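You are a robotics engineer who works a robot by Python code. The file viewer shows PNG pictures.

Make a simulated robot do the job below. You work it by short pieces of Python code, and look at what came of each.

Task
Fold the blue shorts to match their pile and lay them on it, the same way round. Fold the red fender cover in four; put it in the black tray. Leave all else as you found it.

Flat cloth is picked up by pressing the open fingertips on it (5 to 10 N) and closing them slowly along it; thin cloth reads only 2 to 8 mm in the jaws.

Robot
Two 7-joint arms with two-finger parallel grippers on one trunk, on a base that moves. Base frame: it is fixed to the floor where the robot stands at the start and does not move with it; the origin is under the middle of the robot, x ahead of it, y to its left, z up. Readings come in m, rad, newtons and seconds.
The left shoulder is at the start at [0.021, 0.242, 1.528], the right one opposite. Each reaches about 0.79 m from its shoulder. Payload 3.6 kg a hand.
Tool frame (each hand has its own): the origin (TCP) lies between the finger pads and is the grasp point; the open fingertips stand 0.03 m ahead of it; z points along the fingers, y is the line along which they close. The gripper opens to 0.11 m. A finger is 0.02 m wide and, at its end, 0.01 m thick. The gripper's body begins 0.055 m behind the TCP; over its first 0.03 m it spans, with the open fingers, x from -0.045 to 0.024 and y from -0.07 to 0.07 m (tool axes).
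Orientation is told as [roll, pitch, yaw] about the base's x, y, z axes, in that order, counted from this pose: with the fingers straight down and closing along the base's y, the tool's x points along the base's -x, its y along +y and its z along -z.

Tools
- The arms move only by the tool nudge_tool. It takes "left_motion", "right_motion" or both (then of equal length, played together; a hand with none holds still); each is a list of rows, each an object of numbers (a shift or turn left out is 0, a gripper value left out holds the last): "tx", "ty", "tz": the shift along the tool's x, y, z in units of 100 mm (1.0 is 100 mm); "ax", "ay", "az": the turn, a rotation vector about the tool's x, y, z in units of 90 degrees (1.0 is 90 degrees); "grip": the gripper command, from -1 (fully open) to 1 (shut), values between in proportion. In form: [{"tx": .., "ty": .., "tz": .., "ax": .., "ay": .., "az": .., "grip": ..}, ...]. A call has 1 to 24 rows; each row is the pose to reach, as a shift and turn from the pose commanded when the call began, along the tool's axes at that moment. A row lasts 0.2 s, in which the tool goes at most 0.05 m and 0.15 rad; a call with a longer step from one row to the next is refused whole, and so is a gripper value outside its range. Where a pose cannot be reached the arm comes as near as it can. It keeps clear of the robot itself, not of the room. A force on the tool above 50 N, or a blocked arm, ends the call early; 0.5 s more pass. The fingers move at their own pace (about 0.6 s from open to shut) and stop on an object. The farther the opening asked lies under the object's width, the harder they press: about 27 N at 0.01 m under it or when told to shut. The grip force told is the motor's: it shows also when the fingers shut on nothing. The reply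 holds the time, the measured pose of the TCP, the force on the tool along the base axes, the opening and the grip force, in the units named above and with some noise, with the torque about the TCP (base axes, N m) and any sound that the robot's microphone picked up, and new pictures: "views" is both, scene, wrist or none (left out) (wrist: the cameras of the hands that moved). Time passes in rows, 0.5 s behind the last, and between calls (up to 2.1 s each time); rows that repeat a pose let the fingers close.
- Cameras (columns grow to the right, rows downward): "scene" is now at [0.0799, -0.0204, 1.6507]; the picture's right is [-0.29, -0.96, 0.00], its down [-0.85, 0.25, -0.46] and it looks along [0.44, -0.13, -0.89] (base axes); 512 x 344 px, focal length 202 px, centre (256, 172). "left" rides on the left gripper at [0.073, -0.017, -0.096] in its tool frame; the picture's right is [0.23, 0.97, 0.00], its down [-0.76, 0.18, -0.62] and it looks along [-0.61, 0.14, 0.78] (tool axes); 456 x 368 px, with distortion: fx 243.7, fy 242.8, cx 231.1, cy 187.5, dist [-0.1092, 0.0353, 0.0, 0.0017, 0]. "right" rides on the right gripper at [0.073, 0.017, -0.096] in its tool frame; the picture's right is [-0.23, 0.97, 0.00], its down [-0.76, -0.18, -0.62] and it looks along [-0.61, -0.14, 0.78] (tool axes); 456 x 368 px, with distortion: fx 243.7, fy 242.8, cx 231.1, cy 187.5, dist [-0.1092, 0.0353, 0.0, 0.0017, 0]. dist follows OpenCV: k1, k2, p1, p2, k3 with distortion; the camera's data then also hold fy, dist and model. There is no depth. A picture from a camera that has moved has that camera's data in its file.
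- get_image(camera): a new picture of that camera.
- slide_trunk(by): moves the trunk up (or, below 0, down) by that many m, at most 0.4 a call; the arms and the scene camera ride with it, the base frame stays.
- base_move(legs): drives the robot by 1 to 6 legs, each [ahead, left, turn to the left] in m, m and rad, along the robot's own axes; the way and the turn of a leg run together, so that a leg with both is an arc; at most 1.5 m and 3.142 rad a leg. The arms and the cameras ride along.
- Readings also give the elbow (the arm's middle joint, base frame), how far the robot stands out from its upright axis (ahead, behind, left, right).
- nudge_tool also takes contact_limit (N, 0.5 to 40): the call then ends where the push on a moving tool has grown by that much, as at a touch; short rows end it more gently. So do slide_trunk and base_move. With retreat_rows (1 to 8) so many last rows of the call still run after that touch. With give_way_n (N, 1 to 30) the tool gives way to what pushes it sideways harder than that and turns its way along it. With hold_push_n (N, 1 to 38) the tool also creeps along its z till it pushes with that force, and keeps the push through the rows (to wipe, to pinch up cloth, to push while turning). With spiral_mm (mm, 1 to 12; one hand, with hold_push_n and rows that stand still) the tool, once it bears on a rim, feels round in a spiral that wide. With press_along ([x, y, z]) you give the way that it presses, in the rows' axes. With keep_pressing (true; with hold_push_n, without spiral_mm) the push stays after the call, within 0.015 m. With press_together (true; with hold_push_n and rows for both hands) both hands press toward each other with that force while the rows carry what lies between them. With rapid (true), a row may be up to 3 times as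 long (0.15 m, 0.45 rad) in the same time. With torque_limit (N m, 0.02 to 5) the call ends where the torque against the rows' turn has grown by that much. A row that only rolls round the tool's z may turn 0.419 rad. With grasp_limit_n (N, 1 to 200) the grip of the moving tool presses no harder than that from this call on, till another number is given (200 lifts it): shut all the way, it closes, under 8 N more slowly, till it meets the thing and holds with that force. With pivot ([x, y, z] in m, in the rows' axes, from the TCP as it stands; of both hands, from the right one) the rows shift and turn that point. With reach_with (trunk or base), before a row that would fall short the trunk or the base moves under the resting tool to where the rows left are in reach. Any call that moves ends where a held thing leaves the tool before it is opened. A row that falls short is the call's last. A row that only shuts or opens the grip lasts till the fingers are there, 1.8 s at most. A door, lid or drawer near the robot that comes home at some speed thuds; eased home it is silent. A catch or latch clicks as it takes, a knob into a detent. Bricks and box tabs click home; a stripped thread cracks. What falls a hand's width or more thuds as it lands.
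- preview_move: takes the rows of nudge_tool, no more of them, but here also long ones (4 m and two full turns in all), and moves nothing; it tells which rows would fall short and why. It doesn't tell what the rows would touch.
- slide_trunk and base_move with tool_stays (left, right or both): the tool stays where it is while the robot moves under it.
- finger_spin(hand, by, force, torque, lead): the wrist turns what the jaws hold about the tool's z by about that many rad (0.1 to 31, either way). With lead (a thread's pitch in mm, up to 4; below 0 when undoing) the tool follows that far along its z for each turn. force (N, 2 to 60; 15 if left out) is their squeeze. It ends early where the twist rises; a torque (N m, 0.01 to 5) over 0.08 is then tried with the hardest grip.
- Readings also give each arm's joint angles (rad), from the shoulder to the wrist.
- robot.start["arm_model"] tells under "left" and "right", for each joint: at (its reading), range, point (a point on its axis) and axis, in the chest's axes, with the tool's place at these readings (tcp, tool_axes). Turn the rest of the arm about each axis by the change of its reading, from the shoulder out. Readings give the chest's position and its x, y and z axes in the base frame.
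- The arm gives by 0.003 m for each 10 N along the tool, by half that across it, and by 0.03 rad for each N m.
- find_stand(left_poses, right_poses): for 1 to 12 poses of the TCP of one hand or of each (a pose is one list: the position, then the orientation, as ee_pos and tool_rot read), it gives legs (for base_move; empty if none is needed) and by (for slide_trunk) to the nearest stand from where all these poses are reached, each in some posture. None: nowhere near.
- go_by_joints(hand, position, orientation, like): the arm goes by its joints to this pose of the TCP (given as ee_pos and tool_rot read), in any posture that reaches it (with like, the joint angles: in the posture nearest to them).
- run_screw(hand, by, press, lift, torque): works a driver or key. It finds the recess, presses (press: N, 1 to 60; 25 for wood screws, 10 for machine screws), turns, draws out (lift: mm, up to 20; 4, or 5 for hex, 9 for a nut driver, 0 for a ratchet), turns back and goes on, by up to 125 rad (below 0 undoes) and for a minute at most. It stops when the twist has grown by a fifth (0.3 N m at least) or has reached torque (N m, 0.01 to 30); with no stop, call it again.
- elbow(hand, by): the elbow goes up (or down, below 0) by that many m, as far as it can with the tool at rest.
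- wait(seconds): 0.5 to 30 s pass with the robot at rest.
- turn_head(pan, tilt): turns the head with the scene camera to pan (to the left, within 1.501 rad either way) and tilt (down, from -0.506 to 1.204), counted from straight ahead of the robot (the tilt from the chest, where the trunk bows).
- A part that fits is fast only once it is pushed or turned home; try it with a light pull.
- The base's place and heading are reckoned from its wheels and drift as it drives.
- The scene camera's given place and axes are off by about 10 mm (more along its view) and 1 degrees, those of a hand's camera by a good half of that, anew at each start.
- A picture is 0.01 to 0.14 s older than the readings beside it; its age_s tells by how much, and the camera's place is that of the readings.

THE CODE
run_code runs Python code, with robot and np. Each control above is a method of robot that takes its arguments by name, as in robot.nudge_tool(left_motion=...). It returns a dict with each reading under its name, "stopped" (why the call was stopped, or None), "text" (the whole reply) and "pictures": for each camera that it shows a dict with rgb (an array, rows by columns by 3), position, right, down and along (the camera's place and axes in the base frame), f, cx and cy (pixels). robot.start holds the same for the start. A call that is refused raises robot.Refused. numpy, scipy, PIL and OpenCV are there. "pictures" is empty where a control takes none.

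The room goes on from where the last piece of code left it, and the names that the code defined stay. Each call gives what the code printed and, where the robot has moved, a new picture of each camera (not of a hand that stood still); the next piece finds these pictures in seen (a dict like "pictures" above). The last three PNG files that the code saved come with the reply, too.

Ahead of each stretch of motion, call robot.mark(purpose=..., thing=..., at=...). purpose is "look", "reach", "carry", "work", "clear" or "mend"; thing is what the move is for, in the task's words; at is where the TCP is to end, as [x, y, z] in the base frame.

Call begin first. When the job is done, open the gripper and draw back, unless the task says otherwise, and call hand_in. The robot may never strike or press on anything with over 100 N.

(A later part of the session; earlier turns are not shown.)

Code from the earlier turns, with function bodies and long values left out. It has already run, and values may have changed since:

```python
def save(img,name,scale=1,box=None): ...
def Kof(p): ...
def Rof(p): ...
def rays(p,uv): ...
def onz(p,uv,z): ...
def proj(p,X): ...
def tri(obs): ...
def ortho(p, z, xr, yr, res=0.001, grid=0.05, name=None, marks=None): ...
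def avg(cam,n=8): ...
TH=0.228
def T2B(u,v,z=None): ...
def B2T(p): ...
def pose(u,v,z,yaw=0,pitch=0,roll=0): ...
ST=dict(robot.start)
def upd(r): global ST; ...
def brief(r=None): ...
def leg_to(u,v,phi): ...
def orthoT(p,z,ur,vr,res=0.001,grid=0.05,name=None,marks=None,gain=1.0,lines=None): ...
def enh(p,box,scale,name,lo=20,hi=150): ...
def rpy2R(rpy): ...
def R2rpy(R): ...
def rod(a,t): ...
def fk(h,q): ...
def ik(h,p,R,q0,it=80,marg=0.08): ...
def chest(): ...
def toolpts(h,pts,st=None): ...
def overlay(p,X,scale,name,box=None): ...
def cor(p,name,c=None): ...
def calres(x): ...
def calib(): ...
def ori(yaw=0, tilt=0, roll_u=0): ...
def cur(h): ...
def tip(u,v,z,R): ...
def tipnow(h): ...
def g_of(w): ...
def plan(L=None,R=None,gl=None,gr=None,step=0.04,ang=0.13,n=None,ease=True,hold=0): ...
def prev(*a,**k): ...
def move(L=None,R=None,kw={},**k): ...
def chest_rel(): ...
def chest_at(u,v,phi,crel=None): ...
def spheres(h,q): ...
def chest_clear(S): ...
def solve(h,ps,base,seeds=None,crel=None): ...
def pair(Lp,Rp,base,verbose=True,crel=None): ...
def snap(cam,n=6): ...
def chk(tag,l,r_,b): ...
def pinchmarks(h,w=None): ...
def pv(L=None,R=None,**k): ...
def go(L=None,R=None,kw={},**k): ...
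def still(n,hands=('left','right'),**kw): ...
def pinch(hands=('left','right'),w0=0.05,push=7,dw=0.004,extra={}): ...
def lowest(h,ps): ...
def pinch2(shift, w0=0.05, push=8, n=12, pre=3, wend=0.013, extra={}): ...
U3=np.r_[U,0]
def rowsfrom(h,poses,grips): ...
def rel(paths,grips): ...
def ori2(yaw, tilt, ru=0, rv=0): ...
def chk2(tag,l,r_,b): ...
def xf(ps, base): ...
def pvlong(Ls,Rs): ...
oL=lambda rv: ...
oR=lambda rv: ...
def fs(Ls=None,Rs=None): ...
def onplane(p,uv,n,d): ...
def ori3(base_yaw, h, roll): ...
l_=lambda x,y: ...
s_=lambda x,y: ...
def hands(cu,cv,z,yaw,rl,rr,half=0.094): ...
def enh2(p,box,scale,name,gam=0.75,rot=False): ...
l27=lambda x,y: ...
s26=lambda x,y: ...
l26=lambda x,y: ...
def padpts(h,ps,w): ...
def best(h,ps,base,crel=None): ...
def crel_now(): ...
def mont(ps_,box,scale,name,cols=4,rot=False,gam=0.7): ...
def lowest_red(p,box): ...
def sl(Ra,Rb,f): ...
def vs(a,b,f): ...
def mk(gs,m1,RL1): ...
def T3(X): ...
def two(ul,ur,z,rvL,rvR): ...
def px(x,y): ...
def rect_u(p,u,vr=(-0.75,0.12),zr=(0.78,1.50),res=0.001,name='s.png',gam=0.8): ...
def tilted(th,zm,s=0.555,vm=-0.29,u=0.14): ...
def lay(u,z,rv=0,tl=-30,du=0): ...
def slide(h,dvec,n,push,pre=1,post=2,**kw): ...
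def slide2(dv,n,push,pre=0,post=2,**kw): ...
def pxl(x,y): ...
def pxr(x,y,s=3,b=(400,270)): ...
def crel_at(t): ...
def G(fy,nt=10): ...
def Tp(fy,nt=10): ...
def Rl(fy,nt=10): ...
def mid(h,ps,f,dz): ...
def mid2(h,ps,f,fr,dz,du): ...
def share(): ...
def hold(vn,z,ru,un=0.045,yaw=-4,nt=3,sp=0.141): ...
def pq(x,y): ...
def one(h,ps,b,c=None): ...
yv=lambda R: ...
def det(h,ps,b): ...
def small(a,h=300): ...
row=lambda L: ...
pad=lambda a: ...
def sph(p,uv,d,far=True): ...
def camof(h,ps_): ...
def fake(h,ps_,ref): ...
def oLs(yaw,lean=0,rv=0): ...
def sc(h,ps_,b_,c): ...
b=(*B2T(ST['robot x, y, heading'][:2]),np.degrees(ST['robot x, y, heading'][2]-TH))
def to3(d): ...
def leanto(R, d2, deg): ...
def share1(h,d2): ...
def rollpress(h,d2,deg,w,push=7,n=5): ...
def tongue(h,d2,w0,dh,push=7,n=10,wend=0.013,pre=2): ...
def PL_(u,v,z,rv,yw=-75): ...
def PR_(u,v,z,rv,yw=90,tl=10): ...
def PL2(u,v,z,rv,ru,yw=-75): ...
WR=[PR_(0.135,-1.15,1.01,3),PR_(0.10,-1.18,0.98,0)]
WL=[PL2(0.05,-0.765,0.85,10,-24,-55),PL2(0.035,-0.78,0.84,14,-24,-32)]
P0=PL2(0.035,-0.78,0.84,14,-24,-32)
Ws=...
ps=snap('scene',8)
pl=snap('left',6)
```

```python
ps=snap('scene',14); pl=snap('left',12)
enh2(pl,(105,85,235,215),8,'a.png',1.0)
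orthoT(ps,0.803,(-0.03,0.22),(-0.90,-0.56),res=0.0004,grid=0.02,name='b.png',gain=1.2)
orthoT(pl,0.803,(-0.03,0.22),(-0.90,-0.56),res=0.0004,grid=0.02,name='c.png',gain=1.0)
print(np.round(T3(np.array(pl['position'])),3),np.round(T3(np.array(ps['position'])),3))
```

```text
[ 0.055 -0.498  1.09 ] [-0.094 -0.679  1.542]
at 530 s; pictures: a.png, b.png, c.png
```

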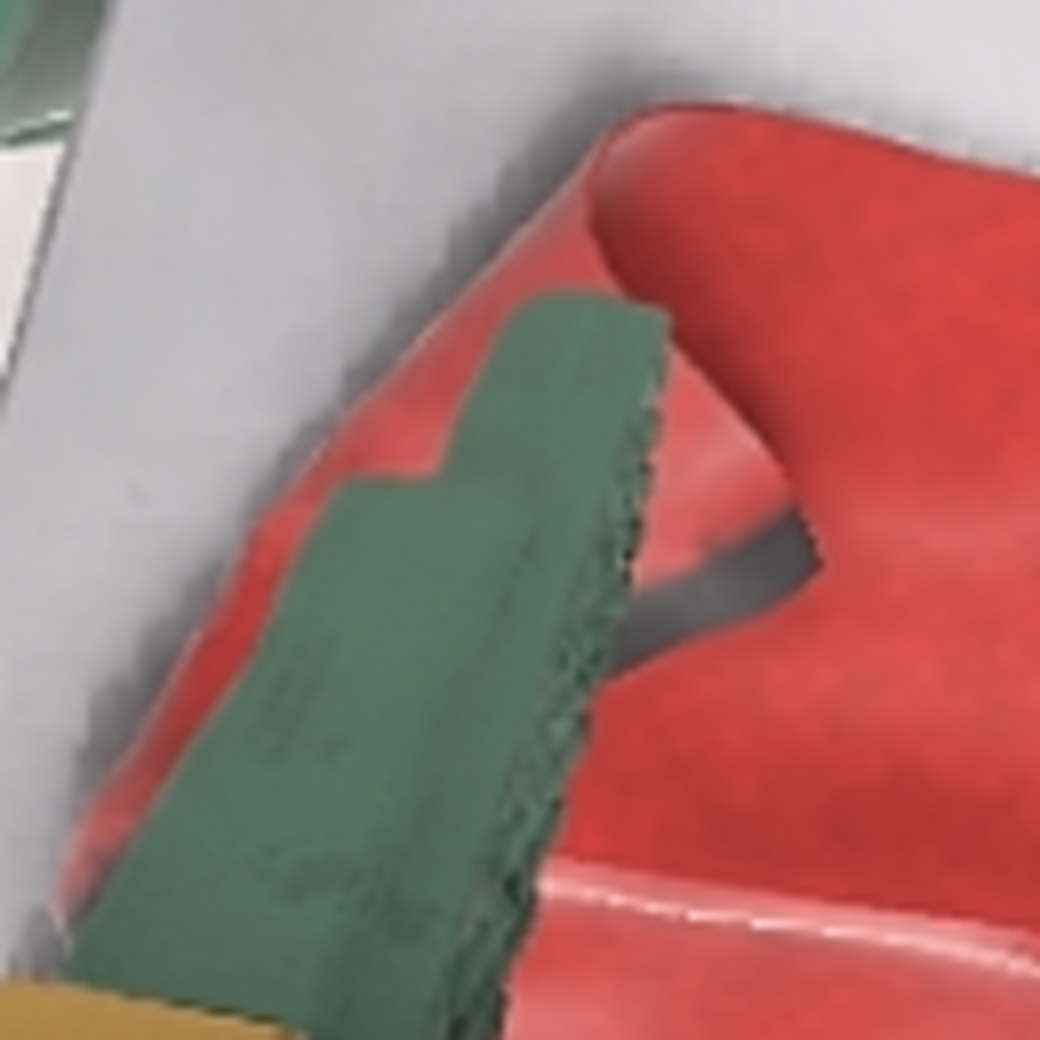

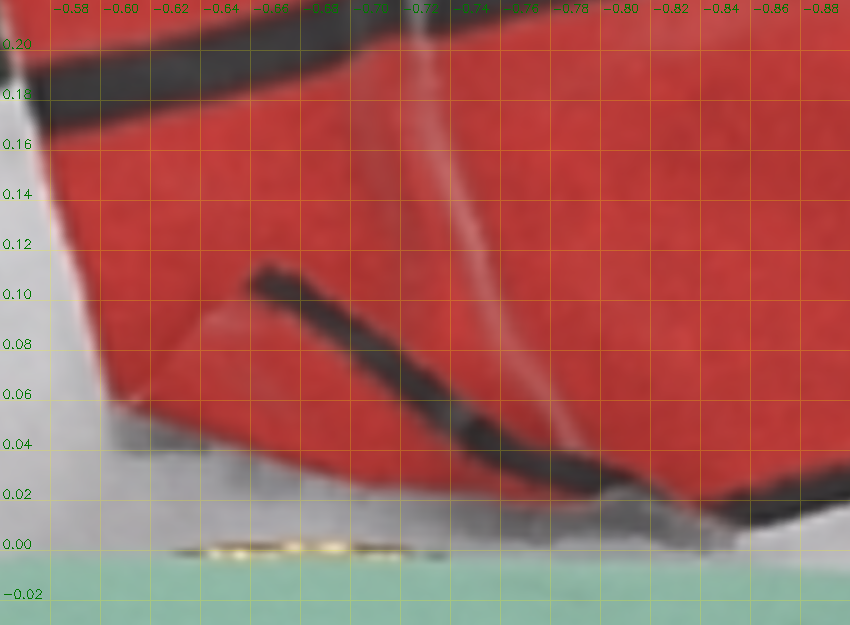

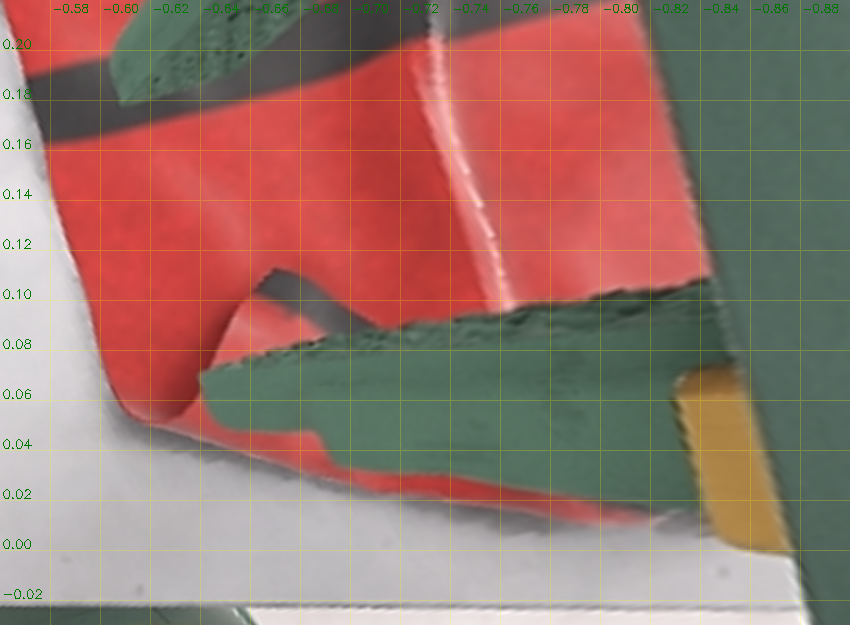

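```python
Rg=ori(-80,0,0)
W=[tip(0.14,-0.63,0.90,ori(-78,0,0)),tip(0.162,-0.66,0.84,Rg),tip(0.162,-0.66,0.808,Rg)]
print([det('left',w,b) for w in W],det('left',tip(0.285,-0.65,0.80,Rg),b))
robot.mark(purpose='mend',thing='red fender cover',at=[float(x) for x in tip(0.285,-0.65,0.80,Rg)[0]])
print(pv(L=[W[0],W[1],tip(0.162,-0.66,0.80,Rg),tip(0.285,-0.65,0.80,Rg)]))
```

```text
[(np.float64(0.093), np.float64(0.75), np.float64(0.276)), (np.float64(0.065), np.float64(0.56), np.float64(0.216)), (np.float64(0.055), np.float64(0.51), np.float64(0.184))] None
left hand would fall short: row 9, 10 (row 9: the arm is stretched; short by 0.01 m and 0.0 rad; the last pose is in reach with the trunk moved by -0.1 m; with reach_with the robot looks for a place from which the rows are in reach)
at 530 s; pictures: scene
```

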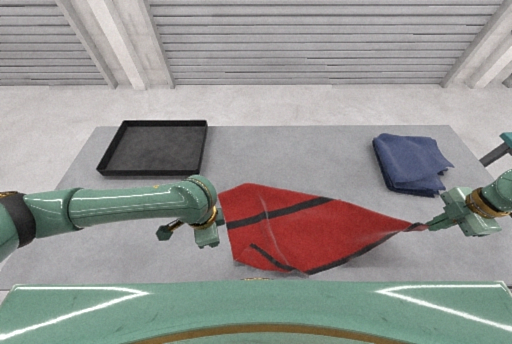

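```python
r=upd(robot.slide_trunk(by=-0.06)); crl=crel_now(); print(np.round(tipnow('left'),3),np.round(tipnow('right'),3))
W=[tip(0.15,-0.645,0.86,ori(-79,0,0)),tip(0.162,-0.66,0.825,Rg),tip(0.162,-0.66,0.806,Rg)]
print([det('left',w,b) for w in W],det('left',tip(0.262,-0.635,0.80,Rg),b))
t=pv(L=W+[tip(0.262,-0.635,0.80,Rg)]); print(t)
if 'every row' in t and det('left',tip(0.262,-0.635,0.80,Rg),b):
    r=move(L=W,step=0.035)
    r=slide('left',to3([0.10,0.025]),8,4,pre=3,post=1)
    ps=snap('scene',8); pl=snap('left',6); enh2(pl,(0,0,456,368),2,'a.png',0.8); enh2(ps,(170,140,350,290),6,'b.png',0.7); print(np.round(tipnow('left'),4))
```

```text
[ 0.087 -0.559  0.91 ] [ 0.1   -1.18   0.921]
[(np.float64(0.091), np.float64(0.71), np.float64(0.236)), (np.float64(0.078), np.float64(0.63), np.float64(0.202)), (np.float64(0.073), np.float64(0.61), np.float64(0.182))] (np.float64(0.061), np.float64(0.49), np.float64(0.176))
every row is in reach
stopped: None | t 533.0 base [0.3625, -0.6106, 0.22] T [-0.1936 -0.6767]
left T [ 0.1621 -0.6608] z 0.8346 rot [-0.005, 0.003, -1.171] F [-0.6, 0.1, -0.1] w 0.0453 gf 0.1 elb [ 0.0687 -0.4074] 1.129
right T [ 0.1002 -1.185 ] z 0.9499 rot [0.002, -0.173, 1.799] F [0.1, -0.1, -0.3] w 0.0027 gf 26.6 elb [-0.1312 -1.2325] 1.311
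["left joints allow a turn about the tool's z of: [3.316, -2.967]"]
stopped: None | t 535.8 base [0.3625, -0.6106, 0.22] T [-0.1936 -0.6767]
left T [ 0.2614 -0.636 ] z 0.8303 rot [-0.004, 0.0, -1.171] F [-1.5, 0.1, 3.0] w 0.0453 gf 0.1 elb [ 0.0868 -0.4433] 1.146
right T [ 0.1    -1.1849] z 0.9499 rot [0.002, -0.173, 1.799] F [0.1, -0.1, -0.4] w 0.0027 gf 26.6 elb [-0.1312 -1.2325] 1.311
[]
[ 0.2613 -0.636   0.8003]
at 536 s; pictures: scene, right, left, a.png, b.png
```

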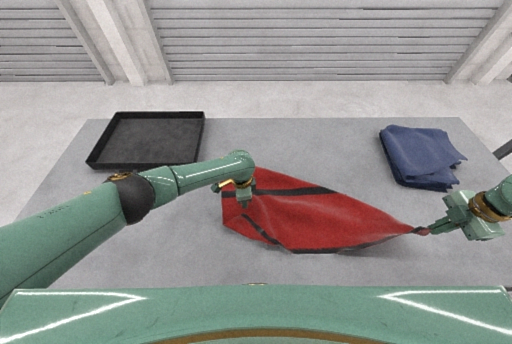

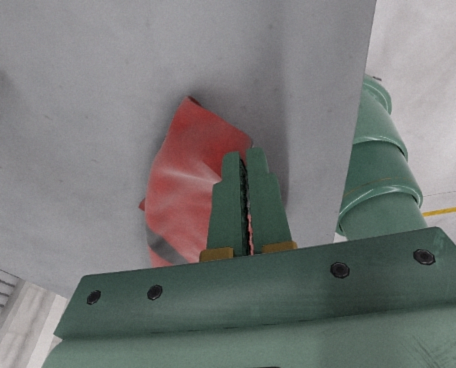

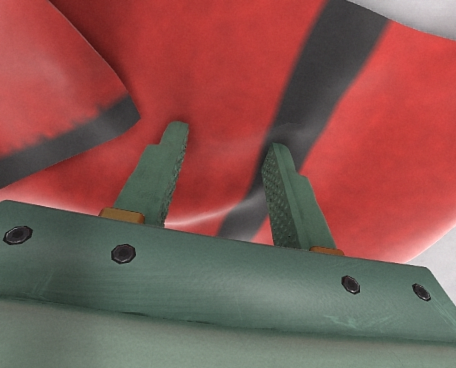

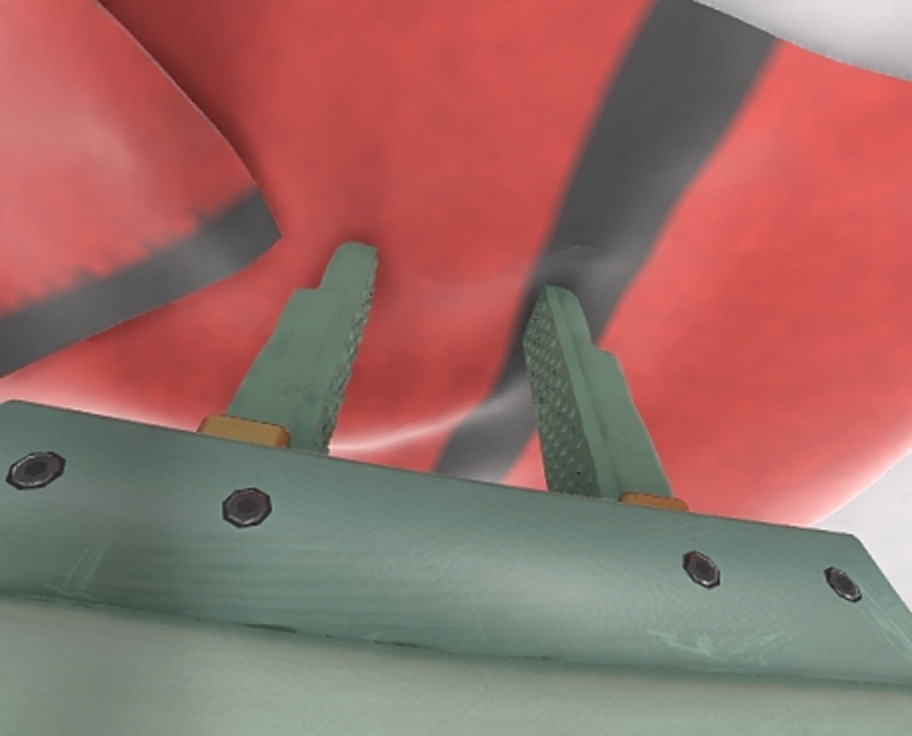

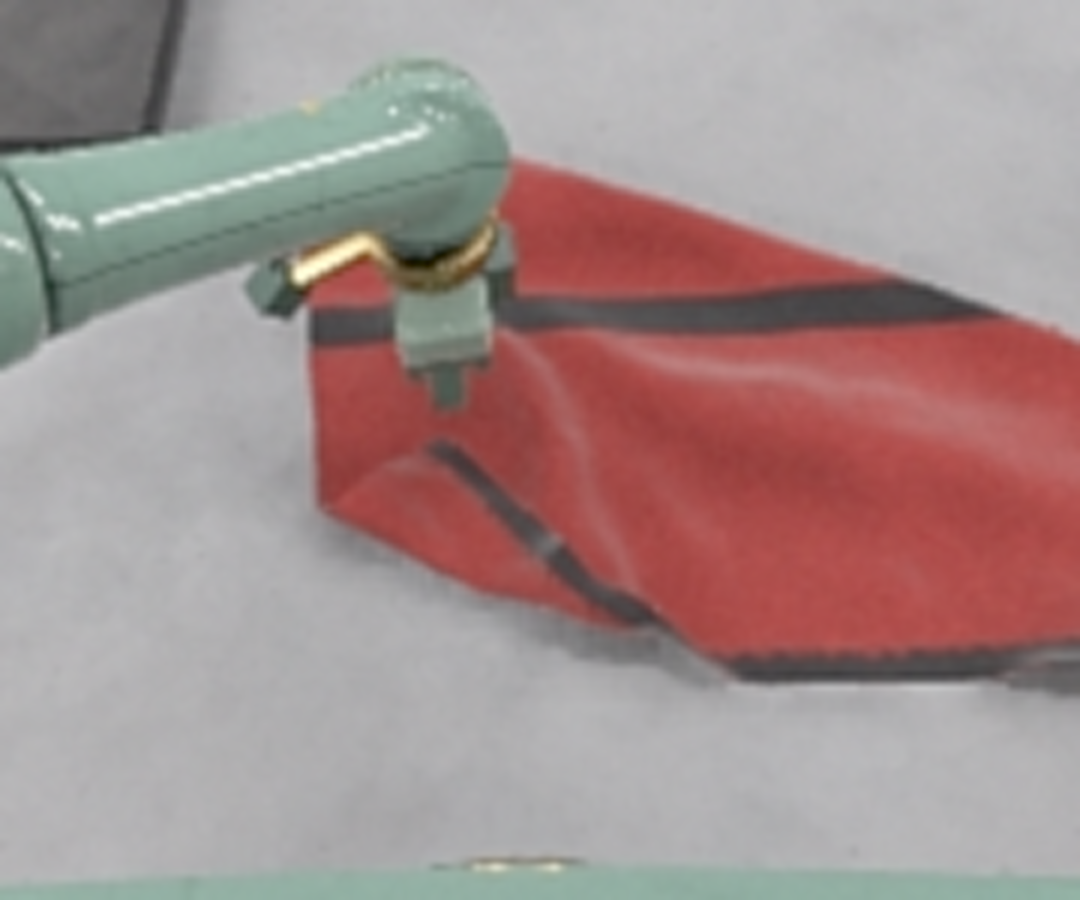

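```python
W=[tip(0.258,-0.64,0.8055,Rg),tip(0.225,-0.655,0.8045,Rg),tip(0.16,-0.635,0.8045,ori(-85,0,0)),tip(0.105,-0.608,0.806,ori(-88,0,0)),tip(0.095,-0.598,0.825,ori(-90,0,0))]
robot.mark(purpose='mend',thing='red fender cover',at=[float(x) for x in W[-1][0]])
r=go(L=W,step=0.018)
ps=snap('scene',8); pl=snap('left',6); enh2(pl,(0,0,456,368),2,'a.png',0.8); enh2(ps,(170,140,350,290),6,'b.png',0.7); print(np.round(tipnow('left'),4))
orthoT(pl,0.801,(0.02,0.18),(-0.70,-0.52),res=0.00025,grid=0.01,name='c.png',gain=1.0)
```

```text
stopped: None | t 538.9 base [0.3625, -0.6106, 0.22] T [-0.1936 -0.6767]
left T [ 0.0945 -0.5974] z 0.8536 rot [0.004, 0.002, -1.337] F [0.0, 0.3, -0.2] w 0.0453 gf 0.1 elb [ 0.0464 -0.3262] 1.134
right T [ 0.1001 -1.1849] z 0.9498 rot [0.002, -0.173, 1.799] F [0.1, 0.0, -0.6] w 0.0027 gf 27.1 elb [-0.1312 -1.2325] 1.311
["left joints allow a turn about the tool's z of: [3.665, -3.316]"]
[ 0.0946 -0.5973  0.8236]
at 539 s; pictures: scene, left, a.png, b.png, c.png
```

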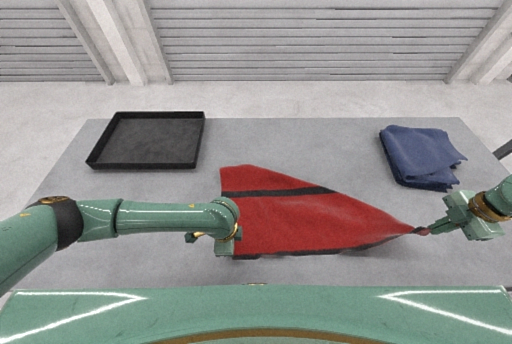

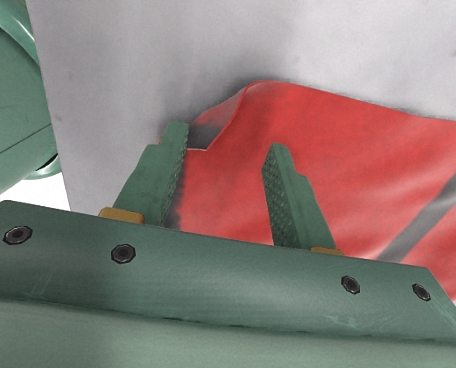

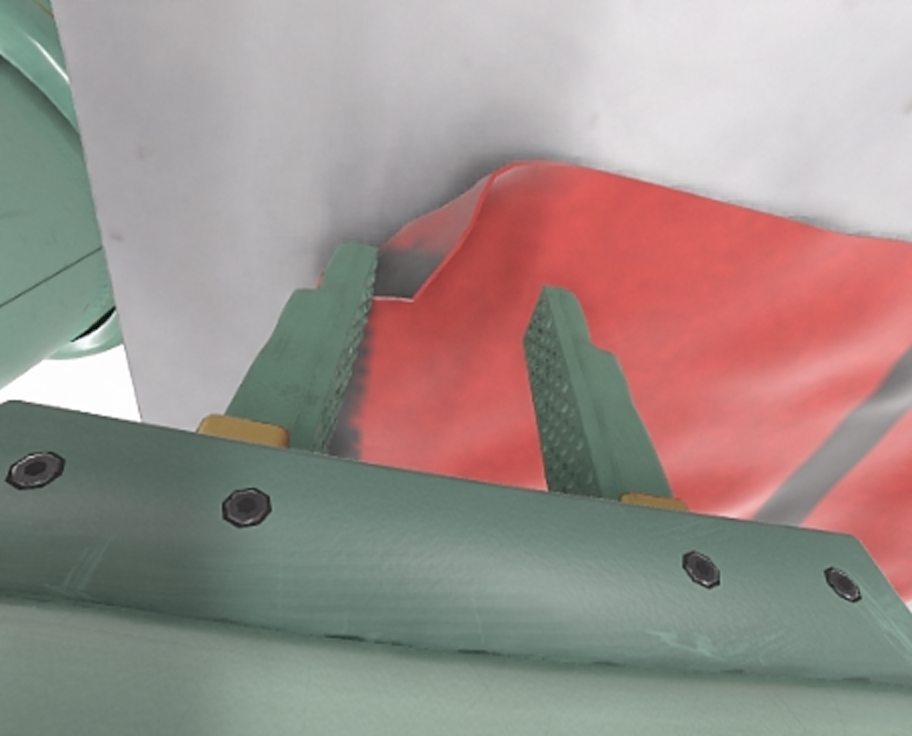

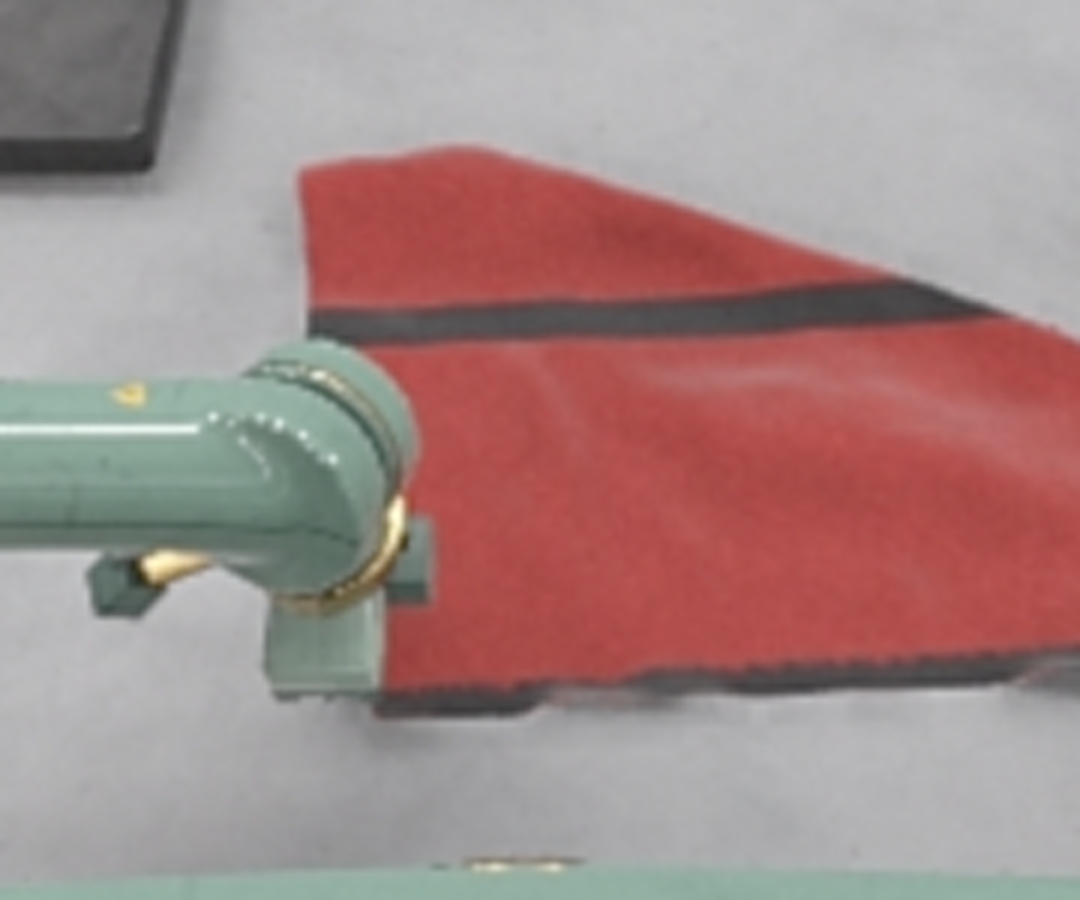

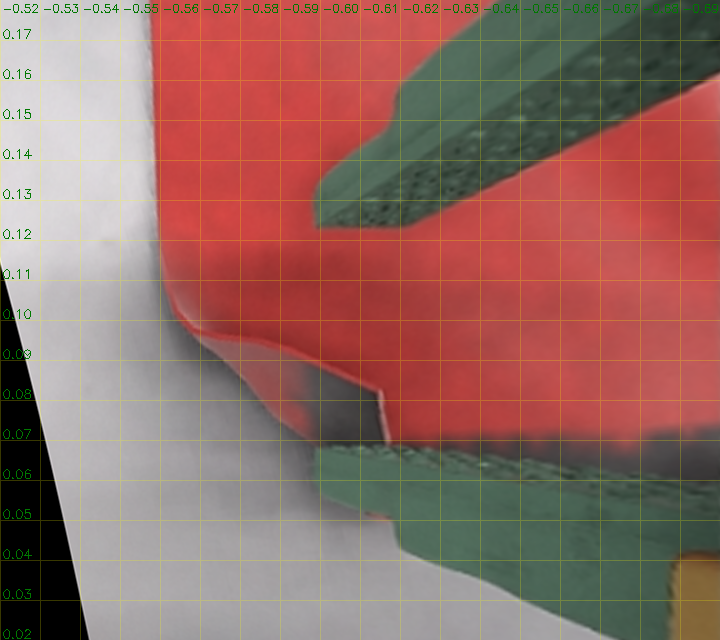

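```python
W=[tip(0.078,-0.585,0.84,ori(-90,0,0)),tip(0.07,-0.572,0.868,ori(-90,0,0))]
robot.mark(purpose='reach',thing='red fender cover',at=[float(x) for x in tip(0.073,-0.573,0.80,ori(-90,0,0))[0]])
r=go(L=W,step=0.02)
pl=snap('left',6); enh2(pl,(0,0,456,368),2,'a.png',0.8); print(np.round(tipnow('left'),4))
orthoT(pl,0.801,(0.0,0.16),(-0.68,-0.50),res=0.00025,grid=0.01,name='c.png',gain=1.0)
```

```text
stopped: None | t 540.4 base [0.3625, -0.6106, 0.22] T [-0.1936 -0.6767]
left T [ 0.0709 -0.5723] z 0.8973 rot [-0.003, 0.0, -1.346] F [-0.4, 0.5, -0.4] w 0.0453 gf 0.0 elb [ 0.0441 -0.292 ] 1.154
right T [ 0.1001 -1.1849] z 0.9497 rot [0.002, -0.173, 1.799] F [0.0, 0.0, -0.6] w 0.0027 gf 26.9 elb [-0.1312 -1.2325] 1.311
["left joints allow a turn about the tool's z of: [3.84, -2.618]"]
[ 0.0708 -0.5723  0.8673]
at 540 s; pictures: scene, left, a.png, c.png
```

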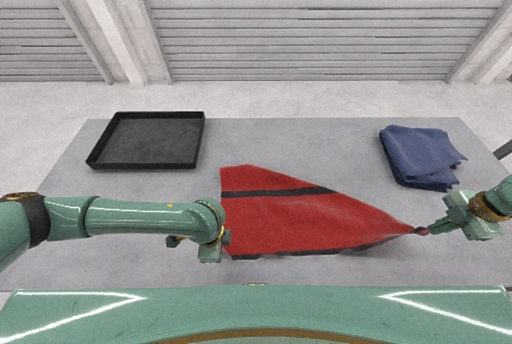

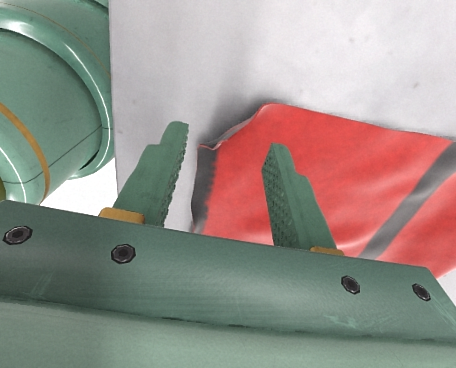

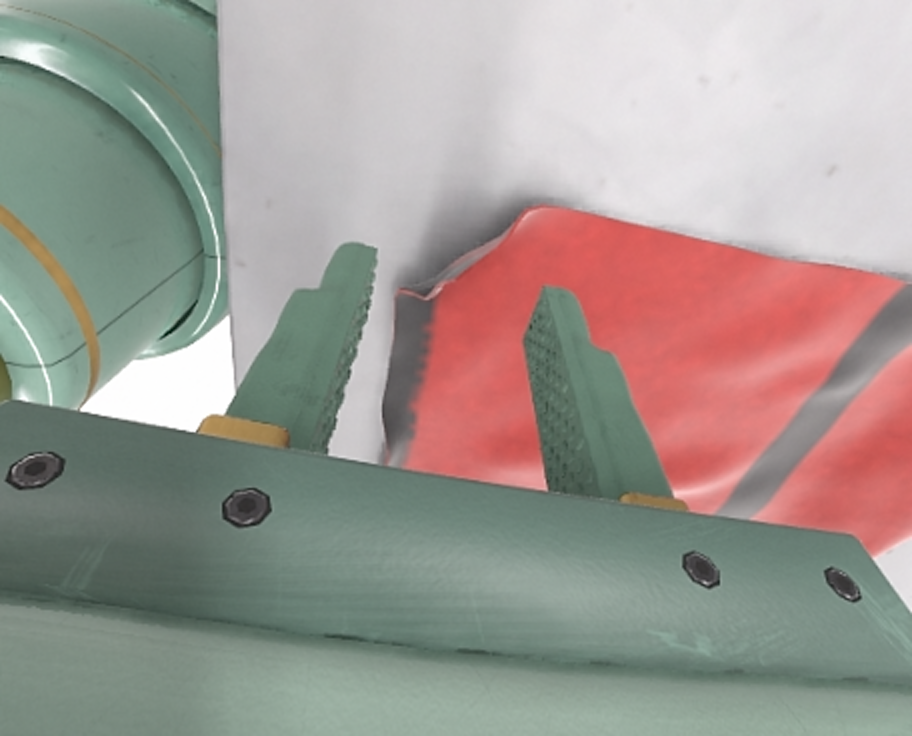

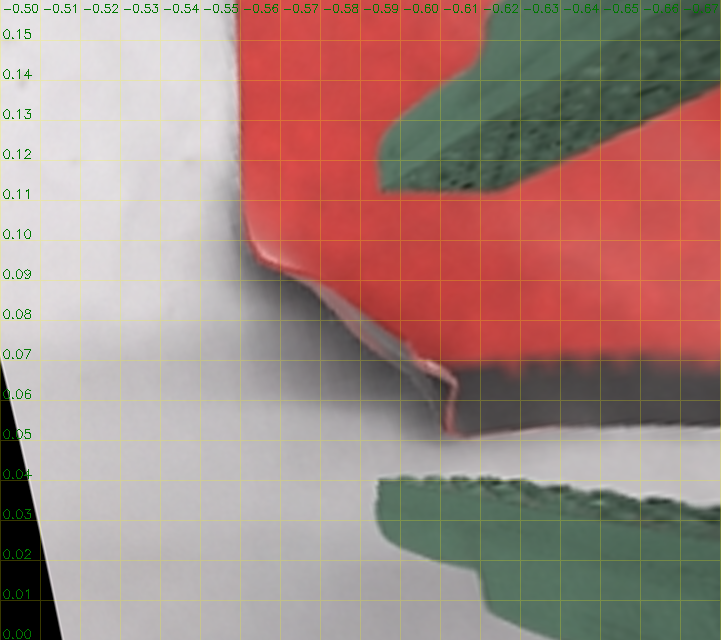

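```python
Rg=ori(-133,0,0)
W=[tip(0.069,-0.583,0.858,ori(-125,0,0)),tip(0.069,-0.586,0.83,Rg),tip(0.069,-0.586,0.804,Rg)]
print([det('left',w,b) for w in W])
r=go(L=W,step=0.025)
pl=snap('left',6); enh2(pl,(100,30,380,250),3.5,'a.png',0.8); print(np.round(tipnow('left'),4))
```

```text
[(np.float64(0.075), np.float64(0.53), np.float64(0.234)), (np.float64(0.087), np.float64(0.62), np.float64(0.206)), (np.float64(0.092), np.float64(0.71), np.float64(0.18))]
stopped: None | t 542.5 base [0.3625, -0.6106, 0.22] T [-0.1936 -0.6767]
left T [ 0.0693 -0.5857] z 0.8346 rot [0.0, 0.003, -2.091] F [0.2, 0.2, 0.2] w 0.0453 gf 0.1 elb [ 0.0448 -0.3199] 1.136
right T [ 0.1002 -1.185 ] z 0.9498 rot [0.002, -0.173, 1.799] F [0.1, -0.1, -0.5] w 0.0027 gf 27.0 elb [-0.1312 -1.2325] 1.311
["left joints allow a turn about the tool's z of: [2.967, -4.189]"]
[ 0.0694 -0.5856  0.8046]
at 543 s; pictures: scene, left, a.png
```

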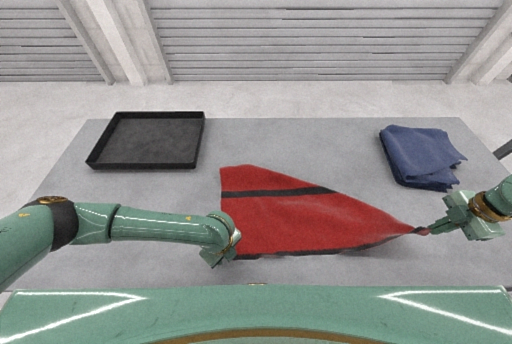

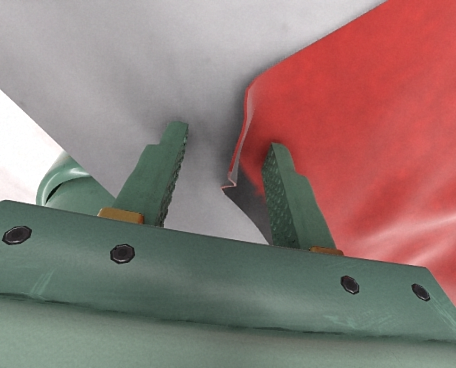

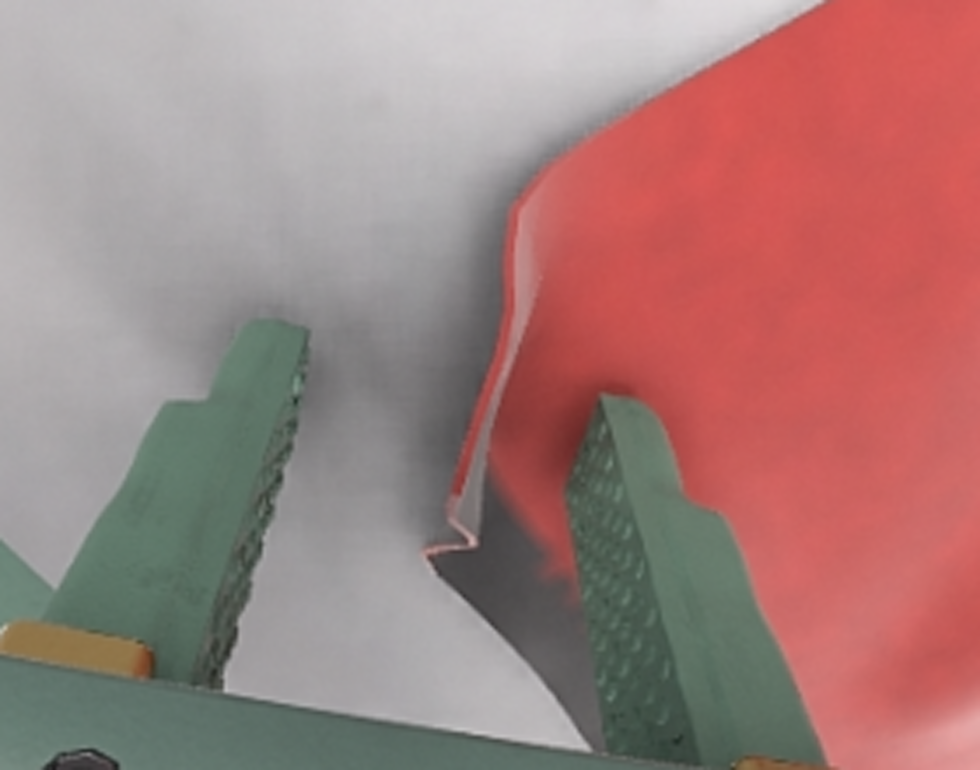

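```python
Pc=tip(0.0715,-0.588,0.8025,Rg)
r=rel({'left':[Pc]*5},[0.03,0.015,0.0,0.0,0.0])
WL=[tip(0.075,-0.585,0.85,ori(-128,0,0)),tip(0.12,-0.555,0.94,ori2(-112,0,-10,3))]
WR=[PR_(0.105,-1.175,0.93,0),PR_(0.13,-1.16,0.96,3,tl=14)]
for a_,b_ in zip(WL,WR): print(det('left',a_,b),det('right',b_,b))
robot.mark(purpose='mend',thing='red fender cover',at=[float(x) for x in WL[-1][0]])
if ST['left_gripper_width']>0.0005: r=go(WL,WR,step=0.03)
ps=snap('scene',8); pl=snap('left',6); enh2(pl,(100,30,380,250),3.5,'a.png',0.8); enh2(ps,(150,130,470,290),3.5,'b.png',0.7)
```

```text
stopped: None | t 543.8 base [0.3625, -0.6106, 0.22] T [-0.1936 -0.6767]
left T [ 0.0711 -0.5883] z 0.8328 rot [0.005, -0.002, -2.1] F [-0.3, 0.3, -0.3] w 0.0021 gf 26.9 elb [ 0.0454 -0.322 ] 1.1349
right T [ 0.1002 -1.1849] z 0.9498 rot [0.002, -0.173, 1.799] F [0.2, 0.1, -0.5] w 0.0027 gf 26.9 elb [-0.1312 -1.2325] 1.311
(np.float64(0.084), np.float64(0.57), np.float64(0.226)) (np.float64(0.2), np.float64(0.81), np.float64(0.303))
(np.float64(0.118), np.float64(0.35), np.float64(0.313)) (np.float64(0.201), np.float64(0.8), np.float64(0.33))
stopped: None | t 545.6 base [0.3625, -0.6106, 0.22] T [-0.1936 -0.6767]
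left T [ 0.1194 -0.5499] z 0.9690 rot [0.11, -0.143, -1.739] F [0.1, 0.0, 0.0] w 0.0021 gf 27.1 elb [ 0.043  -0.2392] 1.208
right T [ 0.128  -1.1673] z 0.9886 rot [-0.052, -0.245, 1.806] F [0.0, -0.1, -0.2] w 0.0027 gf 27.0 elb [-0.1305 -1.234 ] 1.3201
["left joints allow a turn about the tool's z of: [2.967, -3.142]", "right joints allow a turn about the tool's z of: [4.189, -1.745]"]
at 546 s; pictures: scene, right, left, a.png, b.png
```

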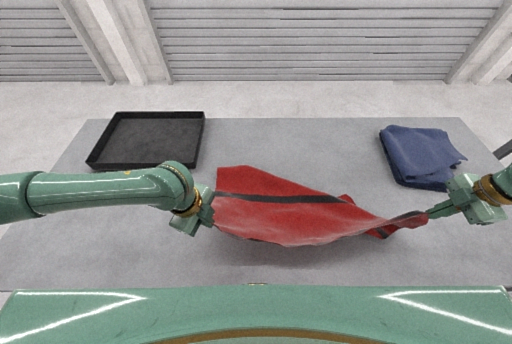

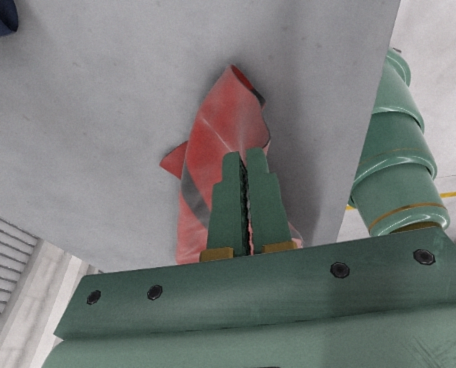

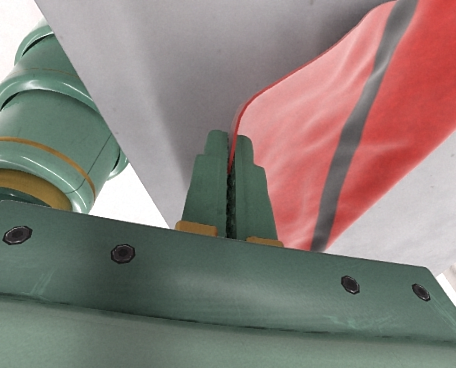

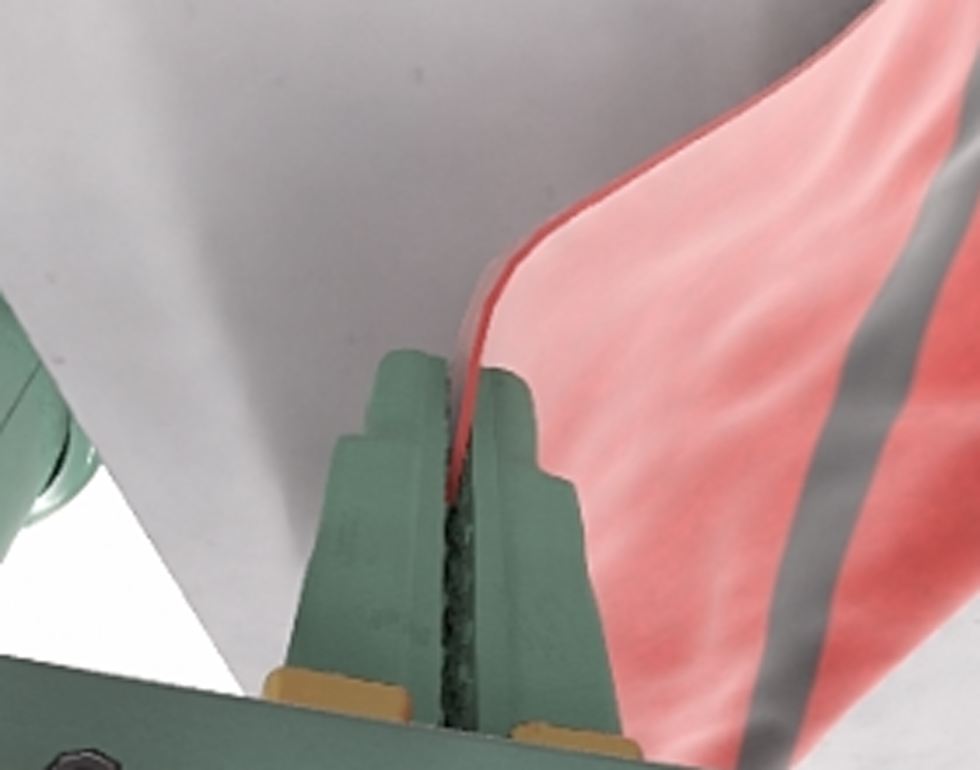

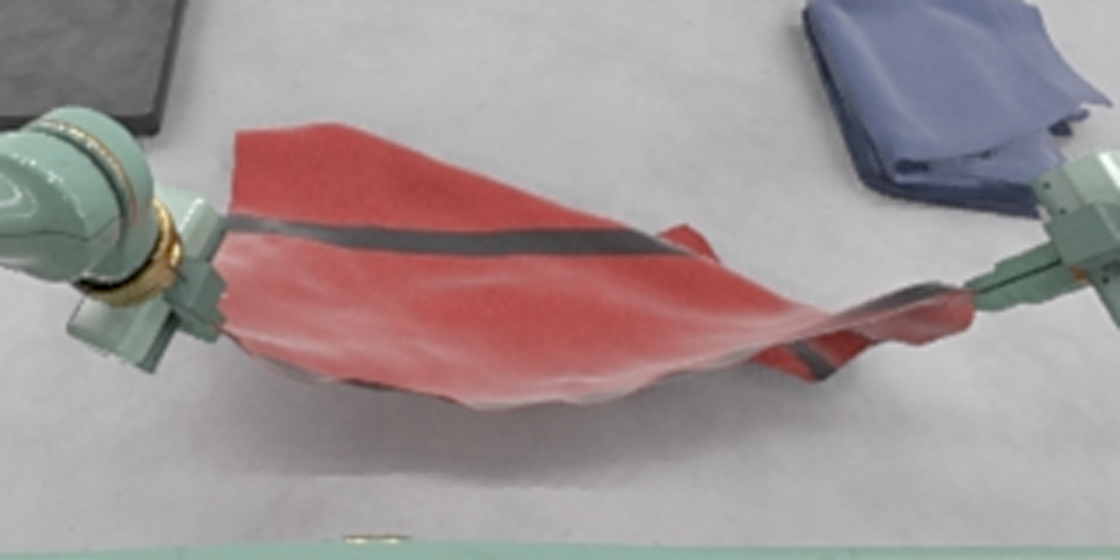

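```python
cv=-0.835; hs=0.312
def HL(u,z,rv,ln=25,dv=0,yw=-92): return tip(u,cv+hs+dv,z,ori2(yw,0,-ln,rv))
def HR(u,z,rv,ln=20,dv=0,yw=90): return tip(u,cv-hs+dv,z,ori2(yw,0,ln,rv))
b2=(-0.18,cv,0); b3=(-0.42,cv,0)
for bb,u,z,rvs in((b2,0.13,0.95,(0,)),(b2,0.25,1.12,(0,10,20)),(b2,0.38,1.26,(15,25)),(b2,0.52,1.31,(30,40)),(b2,0.52,1.24,(25,35)),(b2,0.36,1.18,(10,20)),(b3,0.12,1.18,(10,20)),(b3,-0.05,1.03,(-10,0,10)),(b3,0.12,0.95,(0,10)),(b3,0.22,0.815,(0,10,20,30))):
    print(bb[0],u,z,[(rv,sc('left',HL(u,z,rv),bb,crl),sc('right',HR(u,z,rv),bb,crl)) for rv in rvs])
print([ (tr,[(rv,sc('left',HL(0.22,0.815,rv),b3,crel_at(tr))) for rv in(0,10,20)]) for tr in(-0.25,-0.3,-0.35)])
```

```text
-0.18 0.13 0.95 [(0, 1.7, 1.5)]
-0.18 0.25 1.12 [(0, 1.8, 2.0), (10, 2.0, 1.9), (20, 1.6, 1.4)]
-0.18 0.38 1.26 [(15, 2.0, 2.0), (25, 2.5, 2.7)]
-0.18 0.52 1.31 [(30, 0.6, 1.7), (40, 2.7, 3.0)]
-0.18 0.52 1.24 [(25, None, 1.4), (35, 2.5, 2.9)]
-0.18 0.36 1.18 [(10, 2.2, 2.3), (20, 2.7, 2.9)]
-0.42 0.12 1.18 [(10, 2.2, 2.3), (20, 2.7, 2.9)]
-0.42 -0.05 1.03 [(-10, 2.0, 2.2), (0, 2.0, 1.8), (10, 1.6, 1.3)]
-0.42 0.12 0.95 [(0, 2.9, 3.2), (10, 3.6, 3.7)]
-0.42 0.22 0.815 [(0, None, None), (10, None, None), (20, None, None), (30, None, None)]
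[(-0.25, [(0, None), (10, None), (20, None)]), (-0.3, [(0, None), (10, None), (20, 2.3)]), (-0.35, [(0, None), (10, 2.5), (20, 2.6)])]
at 546 s; pictures: none, as the robot has not moved
```

```python
robot.mark(purpose='mend',thing='red fender cover',at=[float(x) for x in HL(0.50,1.31,38)[0]])
r=upd(robot.base_move(legs=[leg_to(-0.18,cv,0.0)],tool_stays='both')); brief(r); crl=crel_now()
b=(*B2T(ST['robot x, y, heading'][:2]),np.degrees(ST['robot x, y, heading'][2]-TH)); print(b)
WL=[HL(0.20,1.07,8,18,-0.012,-100),HL(0.31,1.22,20,23,-0.003,-94),HL(0.42,1.31,31),HL(0.50,1.315,39)]
WR=[HR(0.20,1.08,8,16,-0.006),HR(0.31,1.22,20,19),HR(0.42,1.31,31),HR(0.50,1.315,39)]
if r['stopped'] is None: r=go(WL,WR,step=0.032)
ps=snap('scene',10); enh2(ps,(0,0,512,344),2,'b.png',0.75)
```

```text
stopped: None | t 550.5 base [0.4173, -0.764, 0.231] T [-0.1748 -0.8386]
left T [ 0.1203 -0.5507] z 0.9692 rot [0.11, -0.14, -1.731] F [0.4, -0.3, -0.1] w 0.0021 gf 26.9 elb [-0.0498 -0.3071] 1.2732
right T [ 0.1299 -1.1681] z 0.9892 rot [-0.052, -0.245, 1.806] F [0.0, 0.0, -0.4] w 0.0027 gf 27.6 elb [-0.0911 -1.3827] 1.2758
(np.float64(-0.1748489260910094), np.float64(-0.8385501963158123), np.float64(0.17188733853924712))
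stopped: None | t 555.7 base [0.4173, -0.764, 0.231] T [-0.1748 -0.8386]
left T [ 0.4832 -0.511 ] z 1.3355 rot [0.737, -0.31, -1.654] F [0.5, 0.3, 2.0] w 0.0021 gf 27.0 elb [ 0.1083 -0.4093] 1.358
right T [ 0.4822 -1.157 ] z 1.3363 rot [-0.712, -0.269, 2.023] F [0.4, 0.6, -1.6] w 0.0027 gf 26.9 elb [ 0.1241 -1.2476] 1.3241
["left joints allow a turn about the tool's z of: [1.92, -4.538]", "right joints allow a turn about the tool's z of: [3.84, -2.094]"]
at 558 s; pictures: scene, right, left, b.png
```

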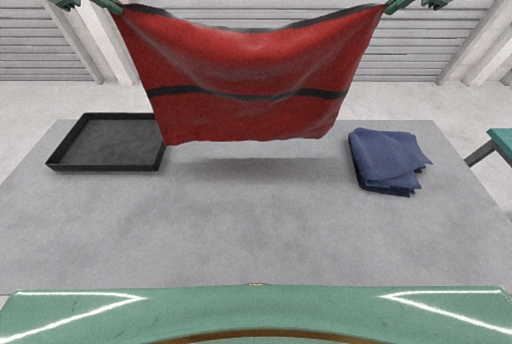

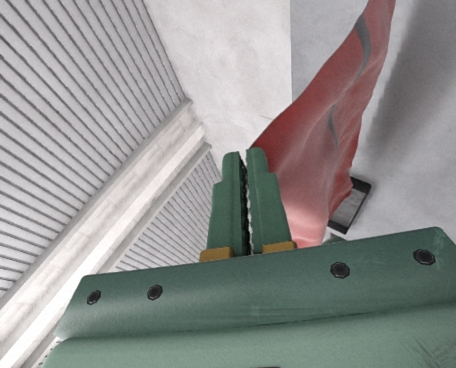

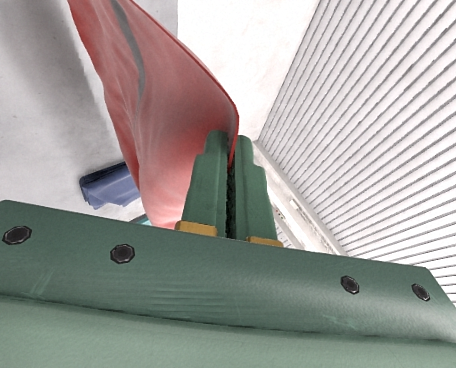

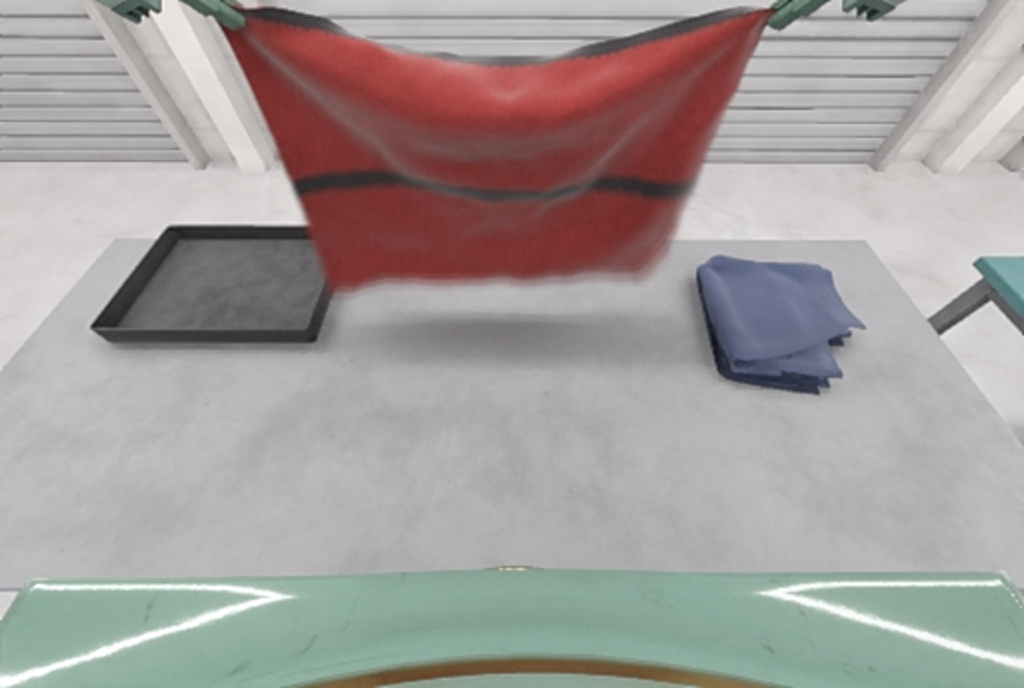

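```python
ps=snap('scene',14); pl=snap('left',6); pr=snap('right',6)
enh2(ps,(100,0,400,170),3.6,'b.png',0.7)
def onu(p,uv,u):
    o=np.array(p['position']); r_=rays(p,np.array([uv],float))[0]
    s=(u-T3(o)[0])/(r_@U3); return np.round(T3(o+r_*s),3)
a=ps['f32'] if 'f32' in ps else ps['rgb'].astype(float)
red=(a[...,0]-a[...,1]>25)
for c_ in (168,180,200,225,250,275,300,315,325):
    rows_=np.where(red[:175,c_])[0]
    print(c_,rows_.min(),rows_.max(),'bottom',onu(ps,(c_,rows_.max()+0.5),0.505),'top red',onu(ps,(c_,rows_.min()),0.51))
print(np.round(tipnow('left'),3),np.round(tipnow('right'),3))
enh2(pl,(0,0,456,368),1.6,'a.png',0.8); enh2(pr,(0,0,456,368),1.6,'c.png',0.8)
```

```text
168 17 146 bottom [ 0.505 -0.474  0.851] top red [ 0.51  -0.632  1.299]
180 19 144 bottom [ 0.505 -0.528  0.863] top red [ 0.51  -0.659  1.295]
200 26 141 bottom [ 0.505 -0.614  0.88 ] top red [ 0.51  -0.704  1.281]
225 30 142 bottom [ 0.505 -0.715  0.874] top red [ 0.51  -0.764  1.272]
250 32 140 bottom [ 0.505 -0.818  0.885] top red [ 0.51  -0.826  1.268]
275 30 140 bottom [ 0.505 -0.919  0.884] top red [ 0.51  -0.889  1.272]
300 27 137 bottom [ 0.505 -1.017  0.901] top red [ 0.51  -0.95   1.279]
315 23 139 bottom [ 0.505 -1.08   0.889] top red [ 0.51  -0.985  1.287]
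325 20 135 bottom [ 0.505 -1.114  0.912] top red [ 0.51  -1.008  1.293]
[ 0.5   -0.524  1.314] [ 0.5   -1.147  1.314]
at 559 s; pictures: b.png, a.png, c.png
```

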